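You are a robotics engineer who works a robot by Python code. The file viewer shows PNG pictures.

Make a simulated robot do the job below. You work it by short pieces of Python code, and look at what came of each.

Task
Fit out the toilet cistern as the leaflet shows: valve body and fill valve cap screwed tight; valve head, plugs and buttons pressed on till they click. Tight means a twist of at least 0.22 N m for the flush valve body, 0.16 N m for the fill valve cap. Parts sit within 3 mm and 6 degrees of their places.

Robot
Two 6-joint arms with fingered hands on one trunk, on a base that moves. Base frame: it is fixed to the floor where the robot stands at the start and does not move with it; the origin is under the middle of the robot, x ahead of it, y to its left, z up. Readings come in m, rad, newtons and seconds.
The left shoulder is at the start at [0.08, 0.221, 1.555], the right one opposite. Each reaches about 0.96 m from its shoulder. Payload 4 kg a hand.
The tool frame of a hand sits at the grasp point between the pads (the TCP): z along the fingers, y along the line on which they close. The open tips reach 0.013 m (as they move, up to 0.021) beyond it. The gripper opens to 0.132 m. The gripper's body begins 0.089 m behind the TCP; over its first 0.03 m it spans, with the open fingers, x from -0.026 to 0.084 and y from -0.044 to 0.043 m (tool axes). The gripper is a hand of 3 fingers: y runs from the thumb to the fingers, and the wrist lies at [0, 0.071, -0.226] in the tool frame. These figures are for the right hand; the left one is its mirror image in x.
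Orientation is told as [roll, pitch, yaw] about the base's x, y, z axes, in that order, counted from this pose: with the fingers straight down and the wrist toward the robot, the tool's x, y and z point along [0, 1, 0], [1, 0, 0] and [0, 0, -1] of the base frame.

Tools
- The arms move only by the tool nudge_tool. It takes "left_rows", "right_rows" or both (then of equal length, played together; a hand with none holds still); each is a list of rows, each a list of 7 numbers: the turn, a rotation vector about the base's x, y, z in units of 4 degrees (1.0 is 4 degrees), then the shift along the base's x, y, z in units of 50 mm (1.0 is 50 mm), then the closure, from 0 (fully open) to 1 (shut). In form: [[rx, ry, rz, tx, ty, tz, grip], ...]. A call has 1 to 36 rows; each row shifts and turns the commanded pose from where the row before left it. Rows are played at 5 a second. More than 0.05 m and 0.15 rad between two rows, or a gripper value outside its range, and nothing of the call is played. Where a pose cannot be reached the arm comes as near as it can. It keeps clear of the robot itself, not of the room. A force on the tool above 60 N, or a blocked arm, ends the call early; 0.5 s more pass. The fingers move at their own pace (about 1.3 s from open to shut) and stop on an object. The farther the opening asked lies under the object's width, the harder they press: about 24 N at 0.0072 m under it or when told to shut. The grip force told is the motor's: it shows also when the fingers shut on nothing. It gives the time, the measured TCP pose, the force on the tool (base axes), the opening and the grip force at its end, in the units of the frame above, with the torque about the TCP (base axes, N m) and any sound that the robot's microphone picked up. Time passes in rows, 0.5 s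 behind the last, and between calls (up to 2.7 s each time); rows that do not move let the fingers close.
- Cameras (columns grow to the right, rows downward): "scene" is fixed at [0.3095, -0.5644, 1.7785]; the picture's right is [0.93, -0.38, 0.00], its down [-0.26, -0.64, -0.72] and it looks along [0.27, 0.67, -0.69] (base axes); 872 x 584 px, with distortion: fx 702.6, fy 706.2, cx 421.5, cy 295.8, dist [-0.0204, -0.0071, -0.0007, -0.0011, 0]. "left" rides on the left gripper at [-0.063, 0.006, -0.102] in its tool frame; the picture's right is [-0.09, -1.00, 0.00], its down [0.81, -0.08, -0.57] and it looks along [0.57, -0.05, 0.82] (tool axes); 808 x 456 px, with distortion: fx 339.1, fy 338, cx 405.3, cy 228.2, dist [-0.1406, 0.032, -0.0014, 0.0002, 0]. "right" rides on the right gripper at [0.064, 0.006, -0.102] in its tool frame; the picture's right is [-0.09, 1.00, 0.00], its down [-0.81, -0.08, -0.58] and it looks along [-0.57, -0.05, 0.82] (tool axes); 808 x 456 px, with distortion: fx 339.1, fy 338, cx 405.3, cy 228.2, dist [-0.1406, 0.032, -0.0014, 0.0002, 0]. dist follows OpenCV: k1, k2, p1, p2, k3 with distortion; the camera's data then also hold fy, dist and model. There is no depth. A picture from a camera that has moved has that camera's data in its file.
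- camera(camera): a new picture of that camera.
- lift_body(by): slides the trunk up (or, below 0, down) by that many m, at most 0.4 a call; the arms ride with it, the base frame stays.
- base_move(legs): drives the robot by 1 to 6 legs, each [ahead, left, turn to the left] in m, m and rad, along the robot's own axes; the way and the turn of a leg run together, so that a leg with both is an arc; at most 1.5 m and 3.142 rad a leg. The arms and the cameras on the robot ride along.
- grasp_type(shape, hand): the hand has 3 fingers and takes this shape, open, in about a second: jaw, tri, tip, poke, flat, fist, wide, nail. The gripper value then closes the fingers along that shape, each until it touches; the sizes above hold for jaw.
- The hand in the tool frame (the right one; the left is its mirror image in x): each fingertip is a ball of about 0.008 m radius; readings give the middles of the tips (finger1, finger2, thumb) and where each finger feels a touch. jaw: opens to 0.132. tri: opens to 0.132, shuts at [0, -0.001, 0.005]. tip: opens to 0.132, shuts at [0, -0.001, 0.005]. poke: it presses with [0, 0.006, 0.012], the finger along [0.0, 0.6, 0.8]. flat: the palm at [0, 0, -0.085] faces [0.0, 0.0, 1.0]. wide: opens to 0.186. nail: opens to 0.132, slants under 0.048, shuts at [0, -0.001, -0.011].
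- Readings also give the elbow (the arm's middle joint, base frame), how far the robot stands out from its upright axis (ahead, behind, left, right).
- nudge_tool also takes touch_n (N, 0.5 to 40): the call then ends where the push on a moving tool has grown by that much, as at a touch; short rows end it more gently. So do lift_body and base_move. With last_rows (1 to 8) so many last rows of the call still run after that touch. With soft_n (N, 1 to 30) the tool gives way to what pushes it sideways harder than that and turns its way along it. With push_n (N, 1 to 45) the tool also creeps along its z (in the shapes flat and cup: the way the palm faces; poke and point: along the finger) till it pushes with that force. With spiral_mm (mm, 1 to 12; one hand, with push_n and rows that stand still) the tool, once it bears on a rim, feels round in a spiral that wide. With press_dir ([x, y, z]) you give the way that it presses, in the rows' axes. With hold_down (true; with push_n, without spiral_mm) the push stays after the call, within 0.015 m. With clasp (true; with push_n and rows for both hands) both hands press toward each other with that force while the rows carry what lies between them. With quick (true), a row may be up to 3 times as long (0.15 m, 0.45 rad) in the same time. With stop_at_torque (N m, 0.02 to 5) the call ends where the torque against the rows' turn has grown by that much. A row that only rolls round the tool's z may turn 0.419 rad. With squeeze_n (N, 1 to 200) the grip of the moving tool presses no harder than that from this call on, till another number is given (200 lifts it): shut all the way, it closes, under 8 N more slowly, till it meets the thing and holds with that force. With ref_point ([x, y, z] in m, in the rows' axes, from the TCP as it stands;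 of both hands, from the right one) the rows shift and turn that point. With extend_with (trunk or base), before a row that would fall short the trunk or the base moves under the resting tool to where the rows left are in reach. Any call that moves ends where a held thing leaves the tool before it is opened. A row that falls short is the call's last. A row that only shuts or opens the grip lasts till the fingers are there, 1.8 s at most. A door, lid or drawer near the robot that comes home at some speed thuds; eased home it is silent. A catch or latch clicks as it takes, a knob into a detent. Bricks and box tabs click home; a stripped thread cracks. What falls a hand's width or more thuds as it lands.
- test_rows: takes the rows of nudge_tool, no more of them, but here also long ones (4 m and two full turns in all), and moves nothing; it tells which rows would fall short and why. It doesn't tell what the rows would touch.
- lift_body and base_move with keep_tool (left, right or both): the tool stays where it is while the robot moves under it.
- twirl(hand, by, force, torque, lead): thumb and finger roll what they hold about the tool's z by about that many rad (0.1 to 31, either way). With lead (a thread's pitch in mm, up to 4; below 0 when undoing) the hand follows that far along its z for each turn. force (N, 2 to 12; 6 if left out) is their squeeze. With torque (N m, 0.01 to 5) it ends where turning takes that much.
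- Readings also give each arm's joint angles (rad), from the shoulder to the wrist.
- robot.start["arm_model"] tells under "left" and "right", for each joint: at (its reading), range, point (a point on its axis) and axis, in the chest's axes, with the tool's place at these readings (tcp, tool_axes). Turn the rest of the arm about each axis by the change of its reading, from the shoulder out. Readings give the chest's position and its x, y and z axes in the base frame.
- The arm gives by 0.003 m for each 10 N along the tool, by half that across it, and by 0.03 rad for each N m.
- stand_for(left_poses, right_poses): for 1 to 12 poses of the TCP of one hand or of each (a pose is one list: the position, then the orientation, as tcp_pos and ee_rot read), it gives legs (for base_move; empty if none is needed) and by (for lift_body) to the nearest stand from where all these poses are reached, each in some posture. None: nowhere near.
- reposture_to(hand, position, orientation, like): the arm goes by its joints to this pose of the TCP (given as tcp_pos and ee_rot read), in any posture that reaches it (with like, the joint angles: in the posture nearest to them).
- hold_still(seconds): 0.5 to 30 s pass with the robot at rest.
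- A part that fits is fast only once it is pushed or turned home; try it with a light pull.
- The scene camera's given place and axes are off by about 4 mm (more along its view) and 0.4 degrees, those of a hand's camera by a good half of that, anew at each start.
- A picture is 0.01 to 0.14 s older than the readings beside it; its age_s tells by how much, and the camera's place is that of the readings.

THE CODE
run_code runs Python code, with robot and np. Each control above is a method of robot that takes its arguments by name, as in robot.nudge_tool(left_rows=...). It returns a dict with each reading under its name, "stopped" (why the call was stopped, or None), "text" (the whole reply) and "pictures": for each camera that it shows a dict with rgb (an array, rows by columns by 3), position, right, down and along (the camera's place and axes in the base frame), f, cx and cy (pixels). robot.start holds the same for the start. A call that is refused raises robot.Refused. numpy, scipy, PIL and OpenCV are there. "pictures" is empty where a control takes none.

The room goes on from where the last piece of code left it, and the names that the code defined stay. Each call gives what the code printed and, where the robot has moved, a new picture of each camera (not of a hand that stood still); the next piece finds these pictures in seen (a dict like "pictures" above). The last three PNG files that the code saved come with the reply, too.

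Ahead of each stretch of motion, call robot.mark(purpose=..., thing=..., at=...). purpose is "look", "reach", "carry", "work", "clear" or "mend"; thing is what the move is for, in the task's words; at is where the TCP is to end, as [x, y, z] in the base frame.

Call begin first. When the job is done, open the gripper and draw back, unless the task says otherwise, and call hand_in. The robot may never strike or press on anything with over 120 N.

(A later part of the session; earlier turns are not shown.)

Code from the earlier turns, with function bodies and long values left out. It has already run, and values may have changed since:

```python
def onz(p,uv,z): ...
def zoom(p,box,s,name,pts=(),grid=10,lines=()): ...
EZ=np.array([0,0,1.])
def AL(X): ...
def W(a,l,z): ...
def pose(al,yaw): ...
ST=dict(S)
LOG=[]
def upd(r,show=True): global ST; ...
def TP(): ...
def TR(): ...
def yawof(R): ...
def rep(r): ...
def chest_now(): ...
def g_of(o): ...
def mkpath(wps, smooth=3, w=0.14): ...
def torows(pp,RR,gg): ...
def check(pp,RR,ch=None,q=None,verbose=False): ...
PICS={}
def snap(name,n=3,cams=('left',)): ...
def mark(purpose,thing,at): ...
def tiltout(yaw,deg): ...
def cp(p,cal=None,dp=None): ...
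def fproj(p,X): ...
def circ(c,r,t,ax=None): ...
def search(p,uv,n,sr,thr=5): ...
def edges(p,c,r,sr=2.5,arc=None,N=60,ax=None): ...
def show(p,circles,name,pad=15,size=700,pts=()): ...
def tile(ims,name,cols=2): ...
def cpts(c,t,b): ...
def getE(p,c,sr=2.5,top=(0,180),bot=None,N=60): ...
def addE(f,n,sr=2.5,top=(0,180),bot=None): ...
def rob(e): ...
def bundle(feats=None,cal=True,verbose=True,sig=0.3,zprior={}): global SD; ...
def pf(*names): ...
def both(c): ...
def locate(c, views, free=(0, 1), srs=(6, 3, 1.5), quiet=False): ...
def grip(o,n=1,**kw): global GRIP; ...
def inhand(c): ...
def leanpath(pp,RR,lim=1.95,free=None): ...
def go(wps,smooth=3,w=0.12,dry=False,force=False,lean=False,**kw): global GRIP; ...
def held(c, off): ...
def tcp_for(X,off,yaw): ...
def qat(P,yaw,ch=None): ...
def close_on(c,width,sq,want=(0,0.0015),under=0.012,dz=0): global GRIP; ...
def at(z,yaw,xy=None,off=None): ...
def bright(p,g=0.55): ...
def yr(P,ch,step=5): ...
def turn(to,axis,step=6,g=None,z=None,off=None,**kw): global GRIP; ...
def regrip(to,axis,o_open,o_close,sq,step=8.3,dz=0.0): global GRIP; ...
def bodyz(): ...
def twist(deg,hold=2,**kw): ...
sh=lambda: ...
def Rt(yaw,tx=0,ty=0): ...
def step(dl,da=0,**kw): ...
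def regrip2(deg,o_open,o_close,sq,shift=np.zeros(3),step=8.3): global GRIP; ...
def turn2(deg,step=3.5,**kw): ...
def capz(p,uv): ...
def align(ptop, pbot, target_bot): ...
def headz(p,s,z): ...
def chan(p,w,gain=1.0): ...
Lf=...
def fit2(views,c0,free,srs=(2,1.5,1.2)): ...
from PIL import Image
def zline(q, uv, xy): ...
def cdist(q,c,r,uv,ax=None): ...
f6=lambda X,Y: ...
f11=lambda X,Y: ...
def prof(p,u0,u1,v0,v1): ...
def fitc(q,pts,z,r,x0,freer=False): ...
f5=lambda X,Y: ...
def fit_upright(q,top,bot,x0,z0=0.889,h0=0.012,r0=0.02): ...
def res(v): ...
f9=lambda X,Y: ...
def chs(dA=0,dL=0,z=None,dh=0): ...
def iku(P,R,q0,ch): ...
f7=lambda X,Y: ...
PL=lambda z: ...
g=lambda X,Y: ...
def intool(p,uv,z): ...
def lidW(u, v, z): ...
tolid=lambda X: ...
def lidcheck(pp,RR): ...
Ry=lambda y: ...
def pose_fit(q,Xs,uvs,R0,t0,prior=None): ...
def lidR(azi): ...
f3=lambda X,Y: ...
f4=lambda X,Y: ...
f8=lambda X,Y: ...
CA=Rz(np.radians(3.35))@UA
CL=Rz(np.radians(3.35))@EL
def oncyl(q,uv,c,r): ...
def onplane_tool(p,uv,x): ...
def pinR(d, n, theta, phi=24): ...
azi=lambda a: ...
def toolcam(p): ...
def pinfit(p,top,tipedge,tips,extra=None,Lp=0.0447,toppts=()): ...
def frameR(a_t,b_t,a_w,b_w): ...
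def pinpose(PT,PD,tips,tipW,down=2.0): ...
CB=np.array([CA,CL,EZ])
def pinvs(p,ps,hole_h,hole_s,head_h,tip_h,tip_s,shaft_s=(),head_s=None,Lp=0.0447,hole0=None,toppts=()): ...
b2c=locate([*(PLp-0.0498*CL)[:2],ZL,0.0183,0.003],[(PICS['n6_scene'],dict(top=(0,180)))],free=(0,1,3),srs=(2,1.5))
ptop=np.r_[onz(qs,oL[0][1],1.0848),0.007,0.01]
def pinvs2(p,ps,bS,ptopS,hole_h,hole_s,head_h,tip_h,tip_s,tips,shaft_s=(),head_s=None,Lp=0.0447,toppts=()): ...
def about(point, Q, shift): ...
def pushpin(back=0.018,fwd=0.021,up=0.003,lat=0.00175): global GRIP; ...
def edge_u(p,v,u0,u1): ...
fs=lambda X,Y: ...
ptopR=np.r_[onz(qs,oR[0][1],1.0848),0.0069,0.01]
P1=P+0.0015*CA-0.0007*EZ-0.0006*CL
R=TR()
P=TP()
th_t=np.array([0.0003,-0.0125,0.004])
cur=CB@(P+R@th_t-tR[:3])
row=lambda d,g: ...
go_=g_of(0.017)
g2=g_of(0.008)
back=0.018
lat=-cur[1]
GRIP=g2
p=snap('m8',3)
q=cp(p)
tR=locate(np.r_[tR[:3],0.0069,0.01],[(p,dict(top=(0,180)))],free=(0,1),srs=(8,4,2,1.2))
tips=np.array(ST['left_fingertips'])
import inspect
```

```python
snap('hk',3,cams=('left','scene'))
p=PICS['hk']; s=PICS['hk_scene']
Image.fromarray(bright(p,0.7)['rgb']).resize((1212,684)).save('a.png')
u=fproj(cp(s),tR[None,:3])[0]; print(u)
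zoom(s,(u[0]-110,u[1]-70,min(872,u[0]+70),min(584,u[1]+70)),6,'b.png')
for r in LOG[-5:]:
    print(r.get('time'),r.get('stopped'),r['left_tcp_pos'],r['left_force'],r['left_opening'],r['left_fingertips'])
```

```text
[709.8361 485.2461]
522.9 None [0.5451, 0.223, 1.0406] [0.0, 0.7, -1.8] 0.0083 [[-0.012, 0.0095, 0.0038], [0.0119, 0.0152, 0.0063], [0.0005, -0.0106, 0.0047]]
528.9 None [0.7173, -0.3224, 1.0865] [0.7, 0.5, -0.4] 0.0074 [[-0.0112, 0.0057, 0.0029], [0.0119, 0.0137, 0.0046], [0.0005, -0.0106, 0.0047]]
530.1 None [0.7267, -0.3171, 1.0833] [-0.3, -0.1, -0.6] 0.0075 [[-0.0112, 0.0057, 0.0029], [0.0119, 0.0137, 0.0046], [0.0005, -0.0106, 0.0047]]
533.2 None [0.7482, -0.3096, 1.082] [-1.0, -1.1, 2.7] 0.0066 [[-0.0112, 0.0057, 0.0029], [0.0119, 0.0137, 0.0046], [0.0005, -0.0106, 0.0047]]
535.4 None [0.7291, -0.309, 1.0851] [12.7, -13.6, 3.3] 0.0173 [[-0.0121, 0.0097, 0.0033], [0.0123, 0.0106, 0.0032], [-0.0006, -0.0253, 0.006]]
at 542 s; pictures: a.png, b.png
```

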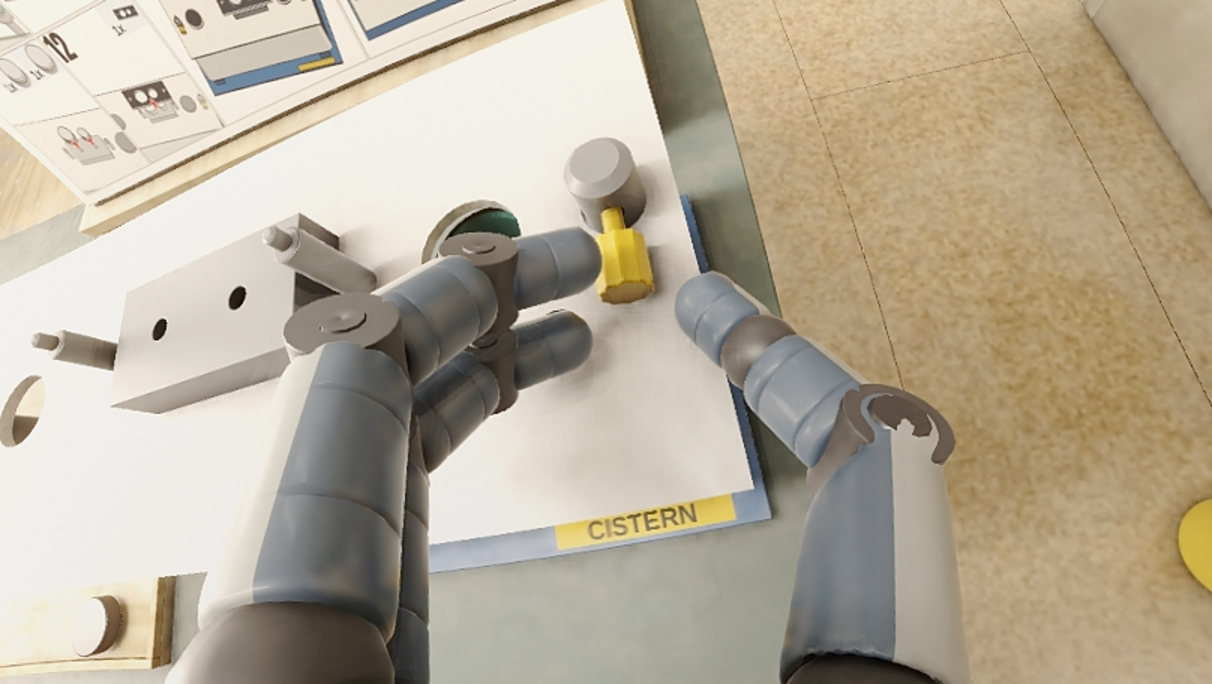

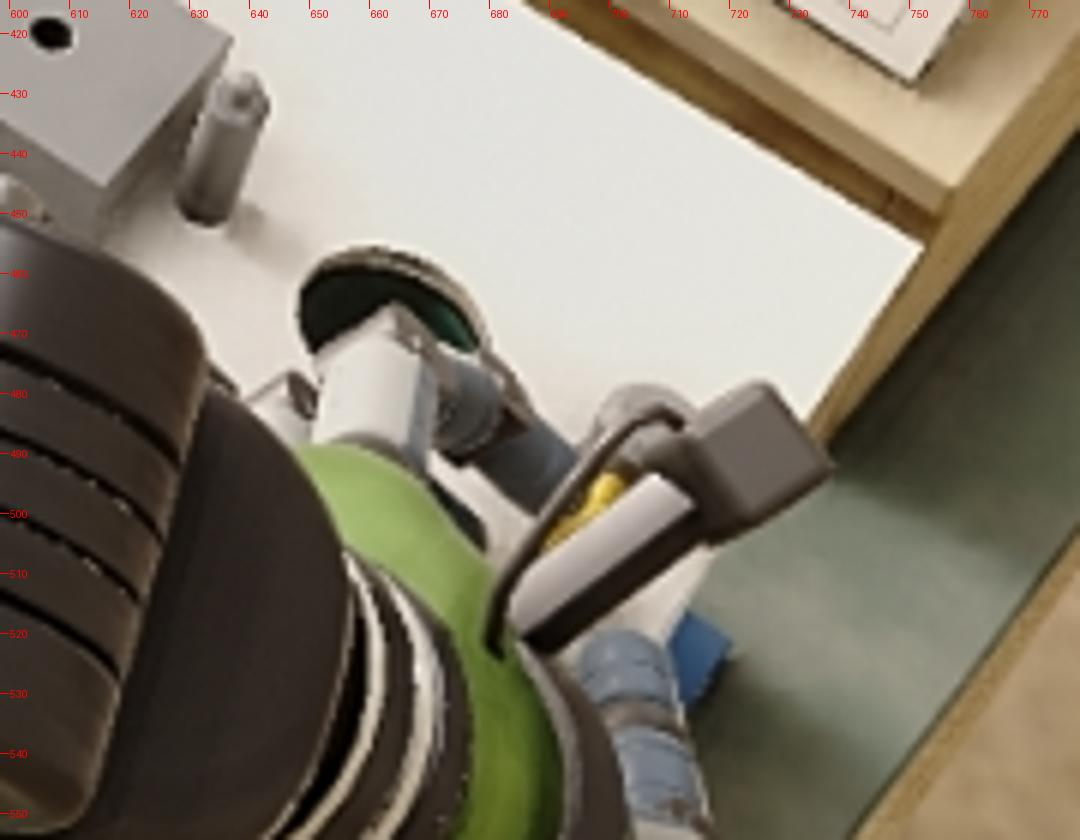

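```python
def tipsrel(o):
    return [(CB@(TP()+TR()@np.array(t)-o[:3])*1e3).round(1) for t in ST['left_fingertips']]
print(tipsrel(tR))
mark('mend','pin',TP()-0.015*CL-0.005*CA)
r=upd(robot.nudge_tool(left_rows=[row(-0.007*CL,GRIP),row(-0.006*CL-0.003*CA,GRIP),row(-0.006*CL-0.002*CA,GRIP),row(-0.004*CL,GRIP)]))
print(tipsrel(tR),ST['left_fingertips'],ST.get('left_touch'))
snap('hk2',3,cams=('left','scene'))
p=PICS['hk2']
zoom(bright(p,0.8),(300,60,560,280),4,'a.png')
```

```text
[array([-31.5,   6.1,   9.1]), array([-45.1,  16.9,  -8.1]), array([-43.7, -21.1, -12.7])]
t 543.7 stop None | AL [ 0.5595 -0.5675  1.0845] rp -49.4 -21.0 yaw 79.6 F [-0.6, -0.2, 0.0] M [-0.02, -0.03, 0.02] open 0.0116 gf 4.6 q [-0.48  0.44  0.    1.28 -0.38 -1.    2.26] chz 1.556
   > left joints allow a turn about the tool's z of: [1.92, -0.524]
[array([-36.2,  -5. ,   7.9]), array([-49.4,   6.4,  -7.9]), array([-48.6, -19.4,  -7.2])] [[-0.0118, 0.0101, 0.0042], [0.0117, 0.0118, 0.0039], [-0.0001, -0.0111, 0.0029]] [None, None, [0.0048, -0.027, 0.0163]]
at 544 s; pictures: scene, left, a.png
```

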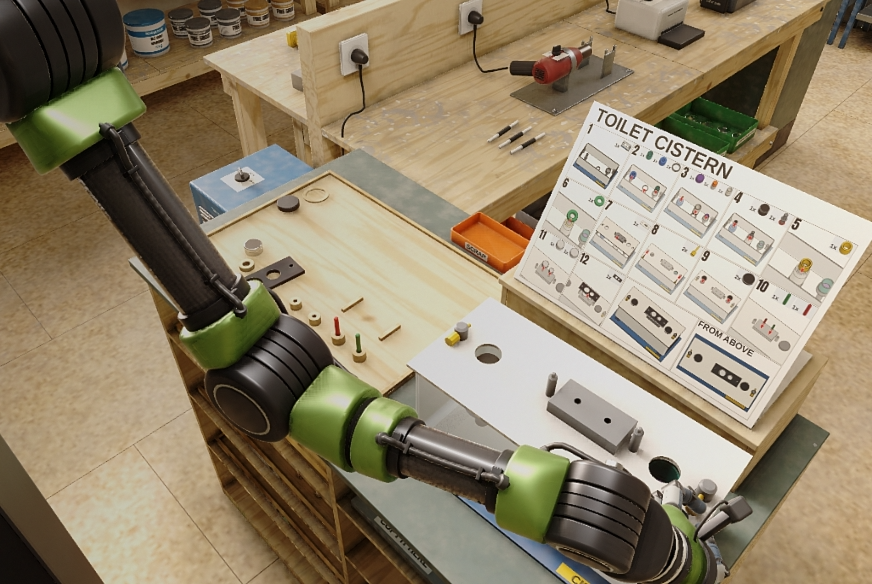

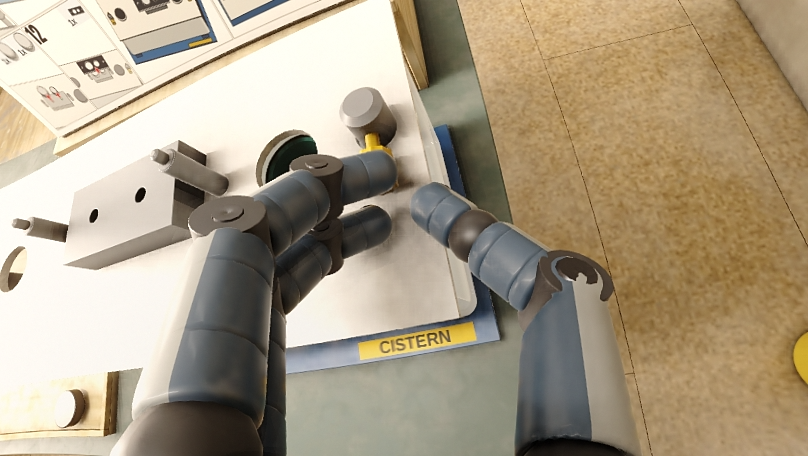

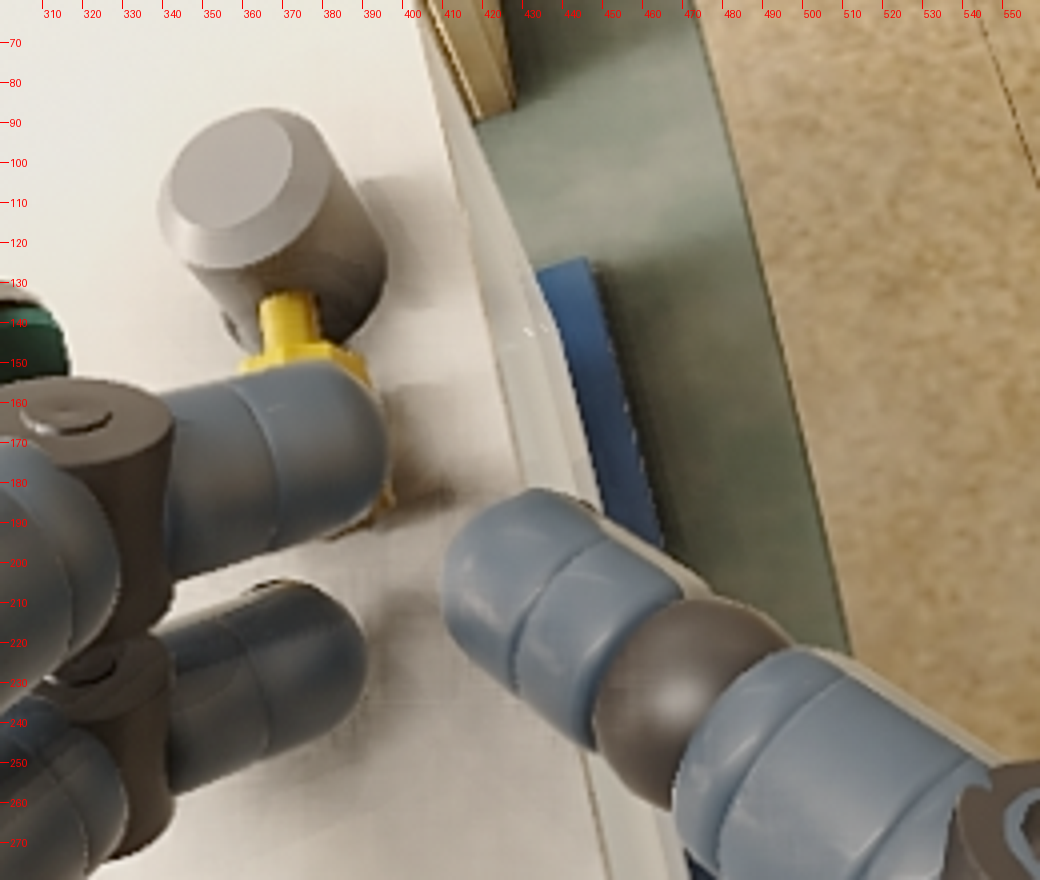

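```python
print([k for k in PICS.keys()][-25:])
for nm in [k for k in PICS if k.endswith('_scene')][-6:]:
    s=PICS[nm]
    try:
        c=locate(b2c,[(s,dict(top=(0,180)))],free=(0,1),srs=(4,2,1.2),quiet=True)
        c2=locate(ptop,[(s,dict(top=(0,180)))],free=(0,1),srs=(4,2,1.2),quiet=True)
        print(nm,'b2c',(CB@(c[:3]-b2c[:3])*1e3).round(1),'ptop',(CB@(c2[:3]-ptop[:3])*1e3).round(1))
    except Exception as e: print(nm,e)
ks=[k for k in PICS if k.endswith('_scene')]
ims=[zoom(PICS[k],(395,280,575,420),4,None) for k in (ks[-4],ks[-3],ks[-2],ks[-1])]
tile(ims,'a.png')
ims=[zoom(PICS[k],(620,400,800,540),4,None) for k in (ks[-4],ks[-3],ks[-2],ks[-1])]
tile(ims,'b.png')
```

```text
['n9_scene', 'pp0', 'pp0_scene', 'n10', 'n10_scene', 'n11', 'n11_scene', 'n12', 'n13', 'n14', 'm1', 'm2', 'm3', 'm4', 'm5', 'm5_scene', 'm6', 'm6_scene', 'm7', 'm7_scene', 'm8', 'hk', 'hk_scene', 'hk2', 'hk2_scene']
n11_scene b2c [ 0. -0.  0.] ptop [ 0.5 -0.3  0. ]
m5_scene b2c [ 0. -0.  0.] ptop [ 0.5 -0.3  0. ]
m6_scene b2c [ 0. -0.  0.] ptop [ 0.5 -0.3  0. ]
m7_scene b2c [ 0. -0.  0.] ptop [ 0.5 -0.3  0. ]
hk_scene b2c [0.4 0.8 0. ] ptop [ 0.6 -0.3  0. ]
hk2_scene b2c [0.7 0.8 0. ] ptop [ 0.5 -0.3  0. ]
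at 544 s; pictures: a.png, b.png
```

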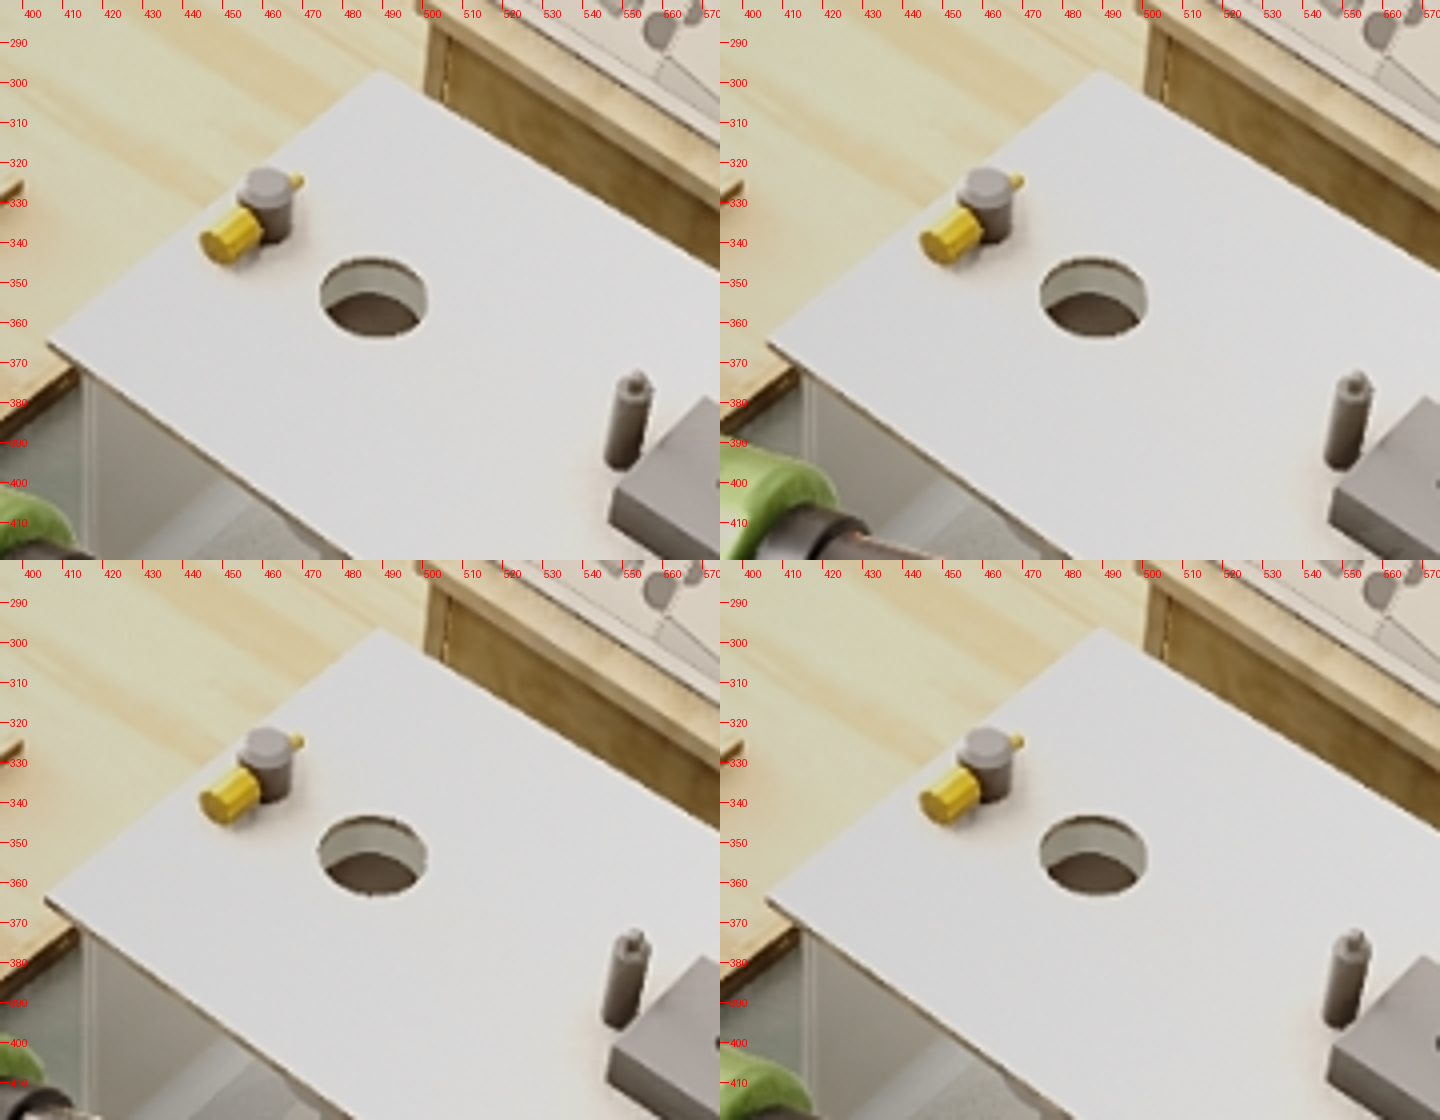

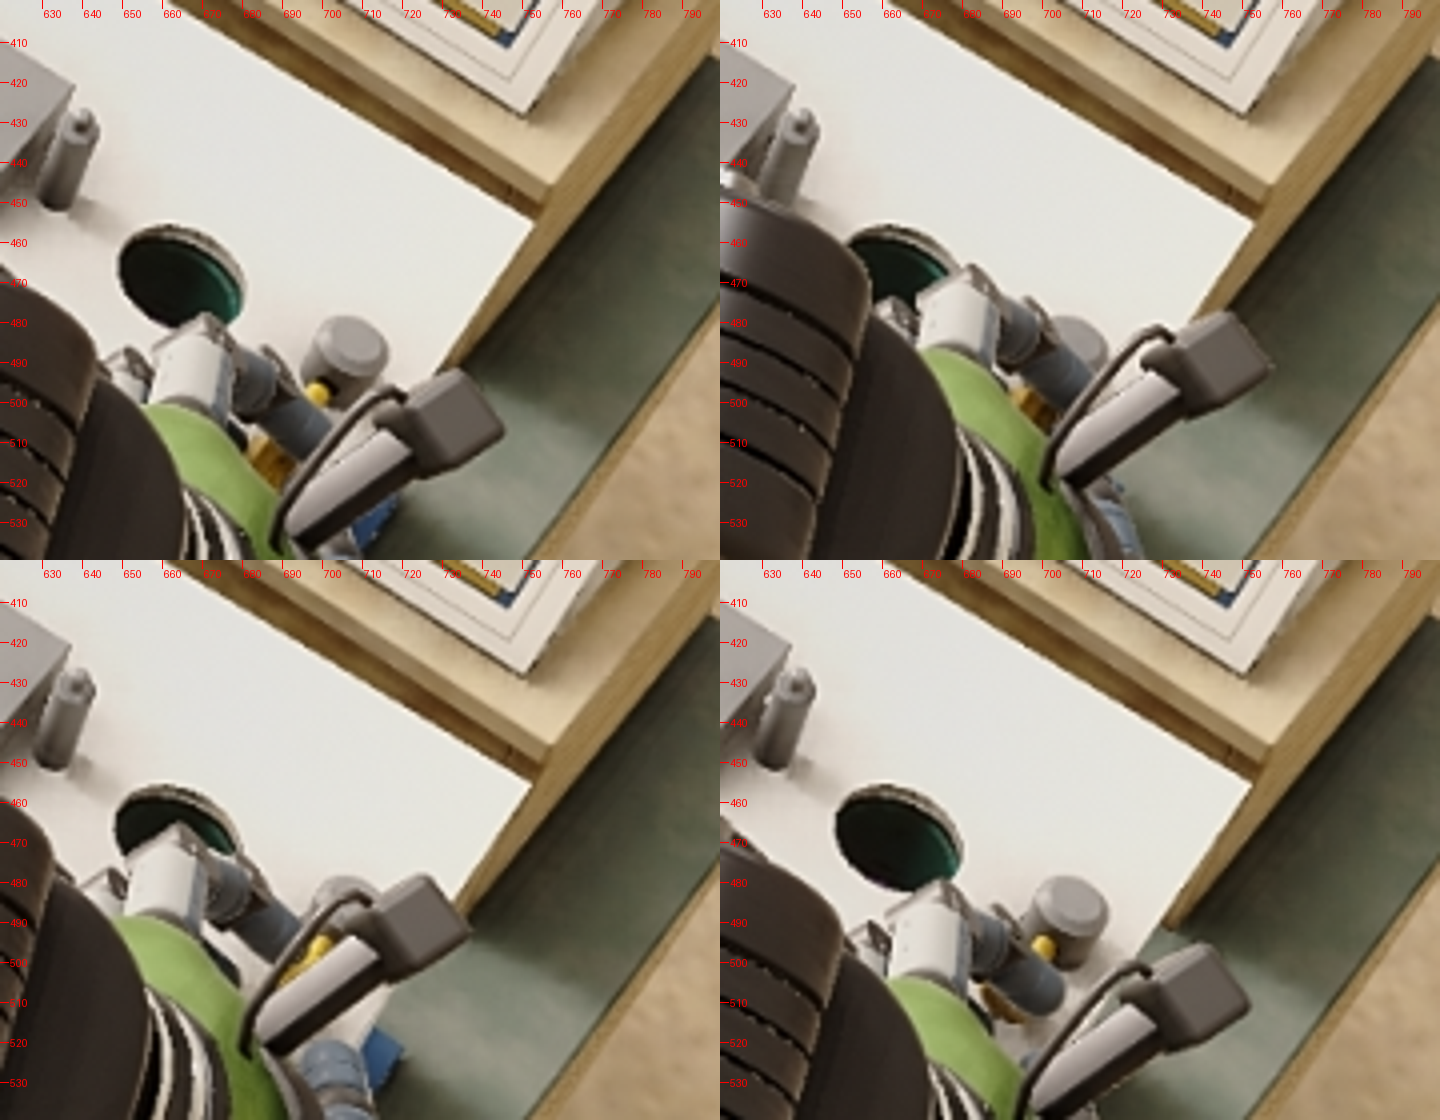

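```python
p=PICS['hk2']
t2_=locate(tR,[(p,dict(top=(0,180)))],free=(0,1),srs=(6,3,1.5))
print((CB@(t2_[:3]-tR[:3])*1e3).round(1), tipsrel(t2_))
q=cp(p)
ax=[t2_[:3]-0.0127*EZ-s*CA for s in (0.0096,0.02,0.025,0.0343,0.045)]
balls=[TP()+TR()@np.array(t) for t in ST['left_fingertips']]
zoom(bright(p,0.8),(300,60,480,260),5,'a.png',pts=list(fproj(q,np.array(ax)))+list(fproj(q,np.array(balls)))+list(fproj(q,circ(t2_[:3],t2_[3],np.linspace(0,6.28,24)))))
```

```text
loc [ 0.6072 -0.5557  1.086 ] d 13.8 h 10.0 n 59 med 0.16
[-0.1 -0.4  0. ] [array([-36.1,  -4.6,   7.9]), array([-49.3,   6.7,  -7.9]), array([-48.4, -19. ,  -7.2])]
at 544 s; pictures: a.png
```

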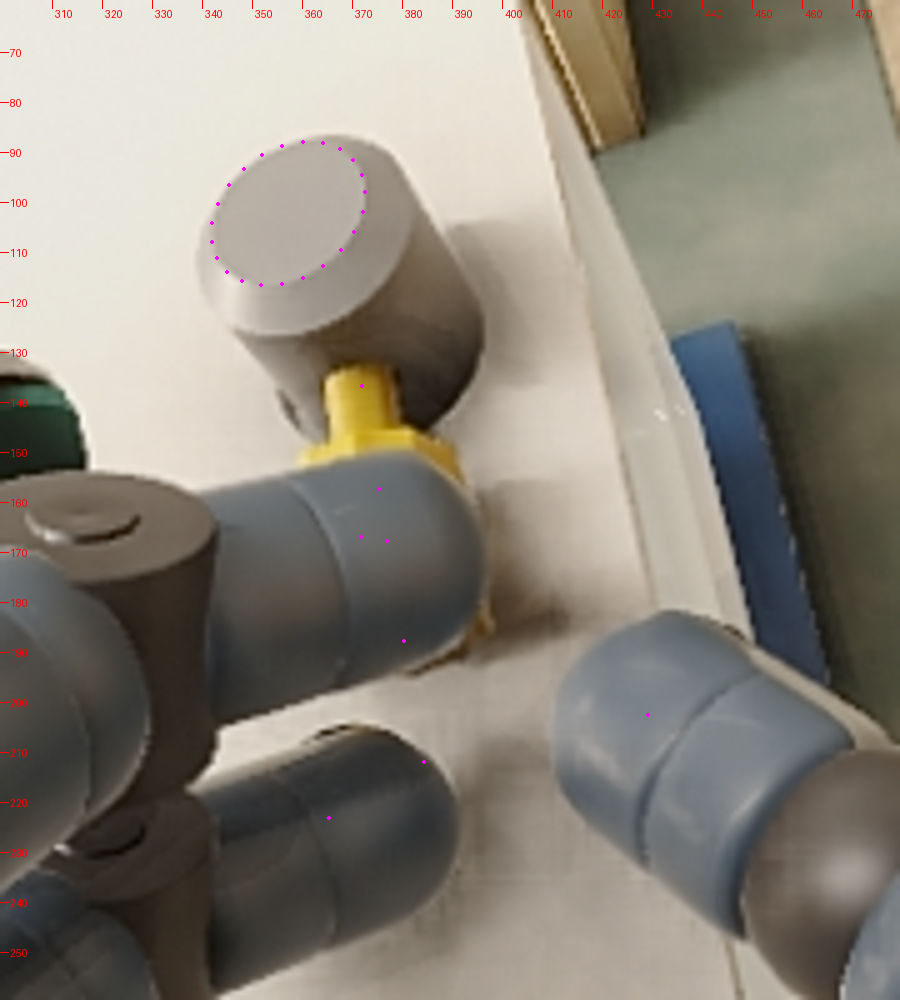

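```python
mark('work','pin',TP()+0.016*CA-0.006*CL-0.002*EZ)
rows=[row(-0.003*CL-0.001*EZ,GRIP),row(-0.003*CL-0.001*EZ,GRIP)]+[row(0.002*CA,GRIP)]*9
r=upd(robot.nudge_tool(left_rows=rows,touch_n=5))
print(tipsrel(t2_),ST['left_fingertips'],r.get('left_touch'))
snap('hk3',3,cams=('left','scene'))
p=PICS['hk3']
tile([zoom(bright(p,0.8),(280,60,460,260),4,None),zoom(PICS['hk3_scene'],(670,450,760,550),8,None)],'a.png')
```

```text
t 546.2 stop None | AL [ 0.5746 -0.5749  1.082 ] rp -49.4 -21.0 yaw 79.6 F [-4.7, -1.2, 2.6] M [0.07, 0.05, 0.07] open 0.0081 gf 0.1 q [-0.45  0.48  0.    1.22 -0.36 -0.97  2.25] chz 1.5574
   > left_touch: [-, [0.0096, 0.0097, 0.0142], -]
   > left joints allow a turn about the tool's z of: [1.745, -0.524]
[array([-20.7, -12.5,   5.8]), array([-33.7,  -1.5, -11.6]), array([-32.8, -28.2, -10.8])] [[-0.0123, 0.0108, 0.0045], [0.012, 0.0116, 0.0053], [-0.0002, -0.0121, 0.0043]] [None, [0.0096, 0.0097, 0.0142], None]
at 547 s; pictures: scene, left, a.png
```

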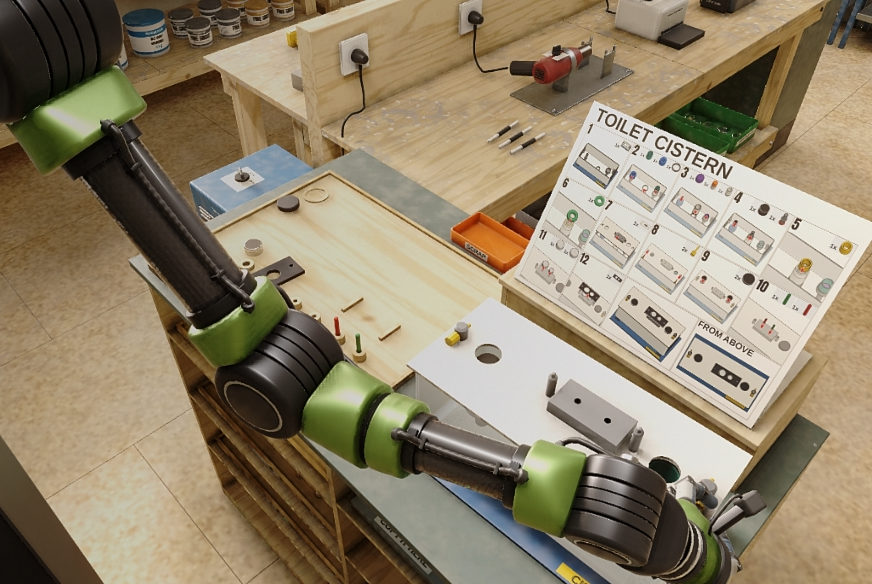

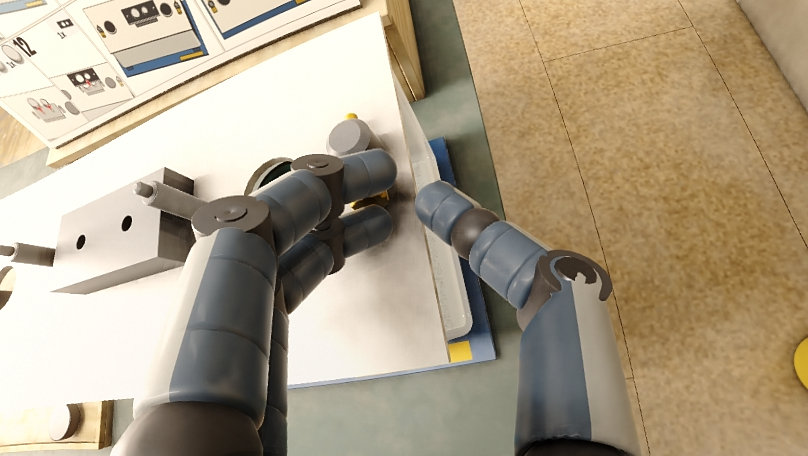

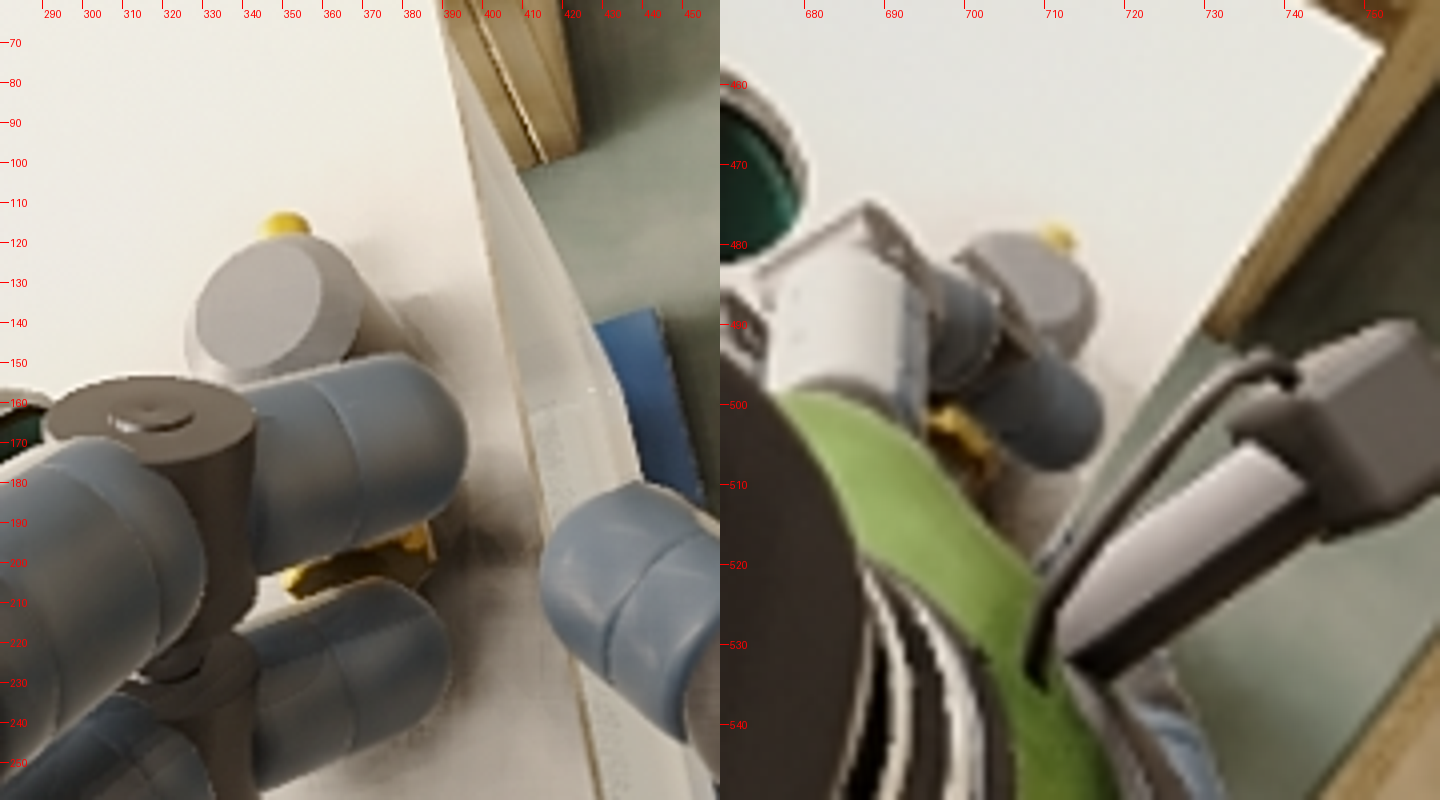

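```python
P=TP(); P1=P-0.012*CA+0.002*EZ; P2=P1-0.012*CA+0.03*EZ+0.012*CL
mark('clear','pin',P2)
go([(P1,None,None,0.008),(P2,None,None,0.015)],smooth=2)
snap('hk4',3,cams=('left','scene'))
p=PICS['hk4']
t3_=locate(t2_,[(p,dict(top=(0,180)))],free=(0,1),srs=(8,4,1.5))
q=cp(p)
ax=[t3_[:3]-0.0127*EZ-s*CA for s in (-0.0197,0.0096,0.025)]
u=fproj(q,np.array(ax)); print(u)
c=u[1]
tile([zoom(bright(p,0.8),(c[0]-45,c[1]-55,c[0]+45,c[1]+45),8,None,pts=list(u)),zoom(PICS['hk4_scene'],(670,450,760,550),8,None)],'a.png')
```

```text
rows 5 bad [] qmin [-0.48  0.43  0.    1.2  -0.37 -1.09  2.24] qmax [-0.45  0.48  0.    1.37 -0.36 -0.96  2.26] elbow zmin 1.234
t 547.9 stop None | AL [ 0.5514 -0.5632  1.1117] rp -49.4 -21.0 yaw 79.5 F [0.1, -0.4, -0.7] M [0.0, -0.03, 0.03] open 0.0078 gf 0.1 q [-0.48  0.43  0.    1.39 -0.36 -1.09  2.23] chz 1.5565
   > left joints allow a turn about the tool's z of: [2.269, -0.524]
loc [ 0.6086 -0.5547  1.086 ] d 13.8 h 10.0 n 58 med 0.12
[[391.6615 104.9547]
 [400.7557 150.6865]
 [406.0302 177.3296]]
at 548 s; pictures: scene, left, a.png
```

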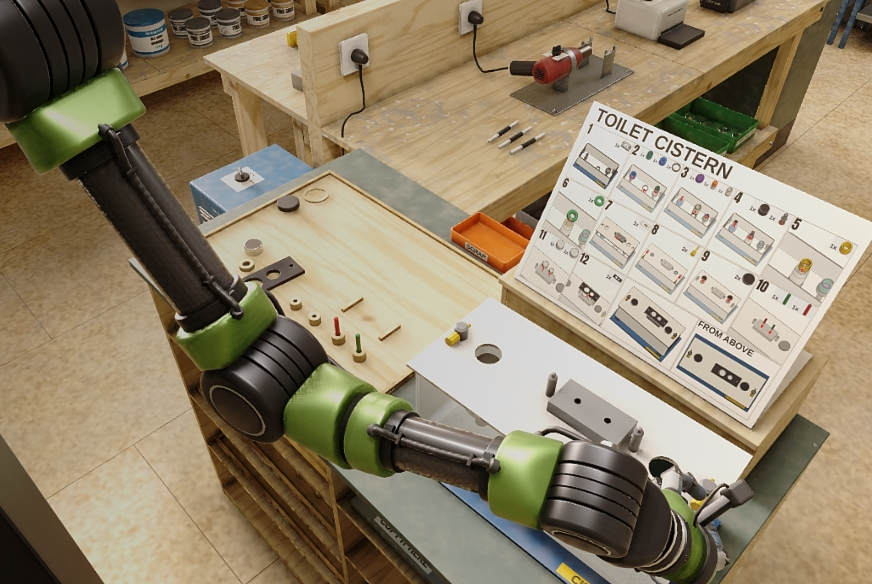

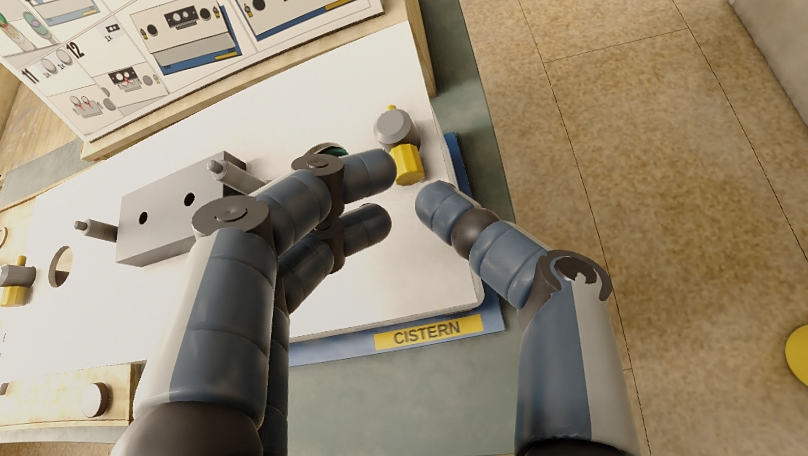

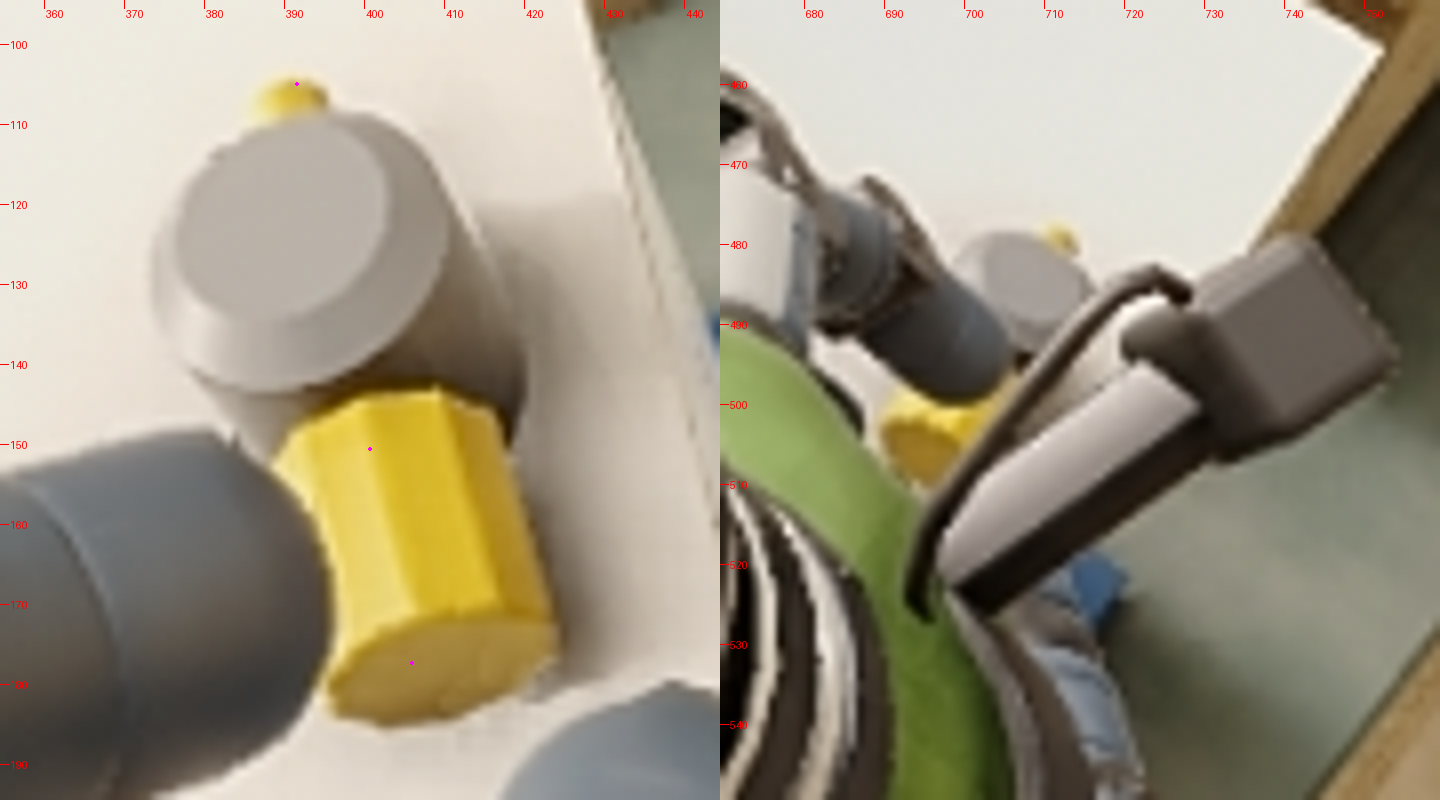

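```python
plR=W(0.453,-0.008,0.90); plL=W(0.72,0.447,0.90)
out=[]
for k,p in PICS.items():
    if not isinstance(p,dict) or 'rgb' not in p: continue
    try: q=cp(p)
    except Exception: continue
    for nm,X in (('R',plR),('L',plL)):
        v=X-np.array(q['position']); d=v@np.array(q['along'])
        if d<0.03: continue
        if np.degrees(np.arccos(d/np.linalg.norm(v)))>55: continue
        u=fproj(q,X[None])[0]; Hh,Ww=p['rgb'].shape[:2]
        if 20<u[0]<Ww-20 and 20<u[1]<Hh-20 and p['cam']!='scene': out.append((round(np.linalg.norm(v),3),nm,k,u.round(0),round(np.degrees(np.arcsin(-v[2]/np.linalg.norm(v))))))
for o in sorted(out,key=lambda o:o[0])[:30]: print(o)
print(type(Lf), getattr(Lf,'shape',None))
```

```text
(np.float64(0.209), 'R', 'c2', array([468., 289.]), 44)
(np.float64(0.21), 'R', 'c3', array([464., 286.]), 44)
(np.float64(0.24), 'L', 'u2', array([314., 158.]), 62)
(np.float64(0.241), 'L', 'u3', array([312., 156.]), 62)
(np.float64(0.244), 'R', 'r2', array([714., 319.]), 26)
(np.float64(0.244), 'R', 'r3', array([714., 322.]), 26)
(np.float64(0.253), 'R', 'c1', array([454., 232.]), 53)
(np.float64(0.269), 'R', 'r1', array([673., 269.]), 34)
(np.float64(0.272), 'R', 'h2', array([370., 389.]), 28)
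(np.float64(0.273), 'R', 'a5', array([649., 376.]), 23)
(np.float64(0.273), 'R', 'g0', array([649., 377.]), 23)
(np.float64(0.273), 'R', 'h3', array([372., 393.]), 28)
(np.float64(0.277), 'R', 'b2', array([222., 244.]), 43)
(np.float64(0.28), 'R', 'b3', array([222., 249.]), 43)
(np.float64(0.291), 'L', 'u1', array([330., 129.]), 68)
(np.float64(0.295), 'R', 'm2', array([432., 255.]), 15)
(np.float64(0.296), 'L', 'f1', array([749., 120.]), 40)
(np.float64(0.296), 'R', 'h1', array([379., 338.]), 37)
(np.float64(0.297), 'R', 'm4', array([268., 126.]), 39)
(np.float64(0.305), 'R', 'm1', array([424., 219.]), 22)
(np.float64(0.315), 'R', 'm3', array([418., 196.]), 26)
(np.float64(0.321), 'R', 'b1', array([251., 208.]), 51)
(np.float64(0.334), 'R', 'n3', array([470., 259.]), 13)
(np.float64(0.335), 'R', 'n4', array([473., 258.]), 13)
(np.float64(0.343), 'R', 'n5', array([463., 231.]), 18)
(np.float64(0.346), 'R', 'n1', array([379., 228.]), 55)
(np.float64(0.348), 'R', 'n2', array([460., 223.]), 19)
(np.float64(0.351), 'R', 'a3', array([500., 406.]), 25)
(np.float64(0.356), 'R', 'n13', array([255., 424.]), 55)
(np.float64(0.359), 'R', 'n14', array([251., 424.]), 54)
<class 'numpy.ndarray'> (1400, 1800, 3)
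at 548 s; pictures: none, as the robot has not moved
```

```python
ims=[]
for k,X in (('c2',plR),('r2',plR),('h2',plR),('m2',plR),('n3',plR),('u2',plL)):
    p=PICS[k]; u=fproj(cp(p),X[None])[0]
    ims.append(zoom(bright(p,0.5),(u[0]-55,u[1]-40,u[0]+55,u[1]+40),6,None))
tile(ims,'a.png')
Image.fromarray(Lf).crop((0,450,1800,1400)).save('b.png')
```

```text
at 548 s; pictures: a.png, b.png
```

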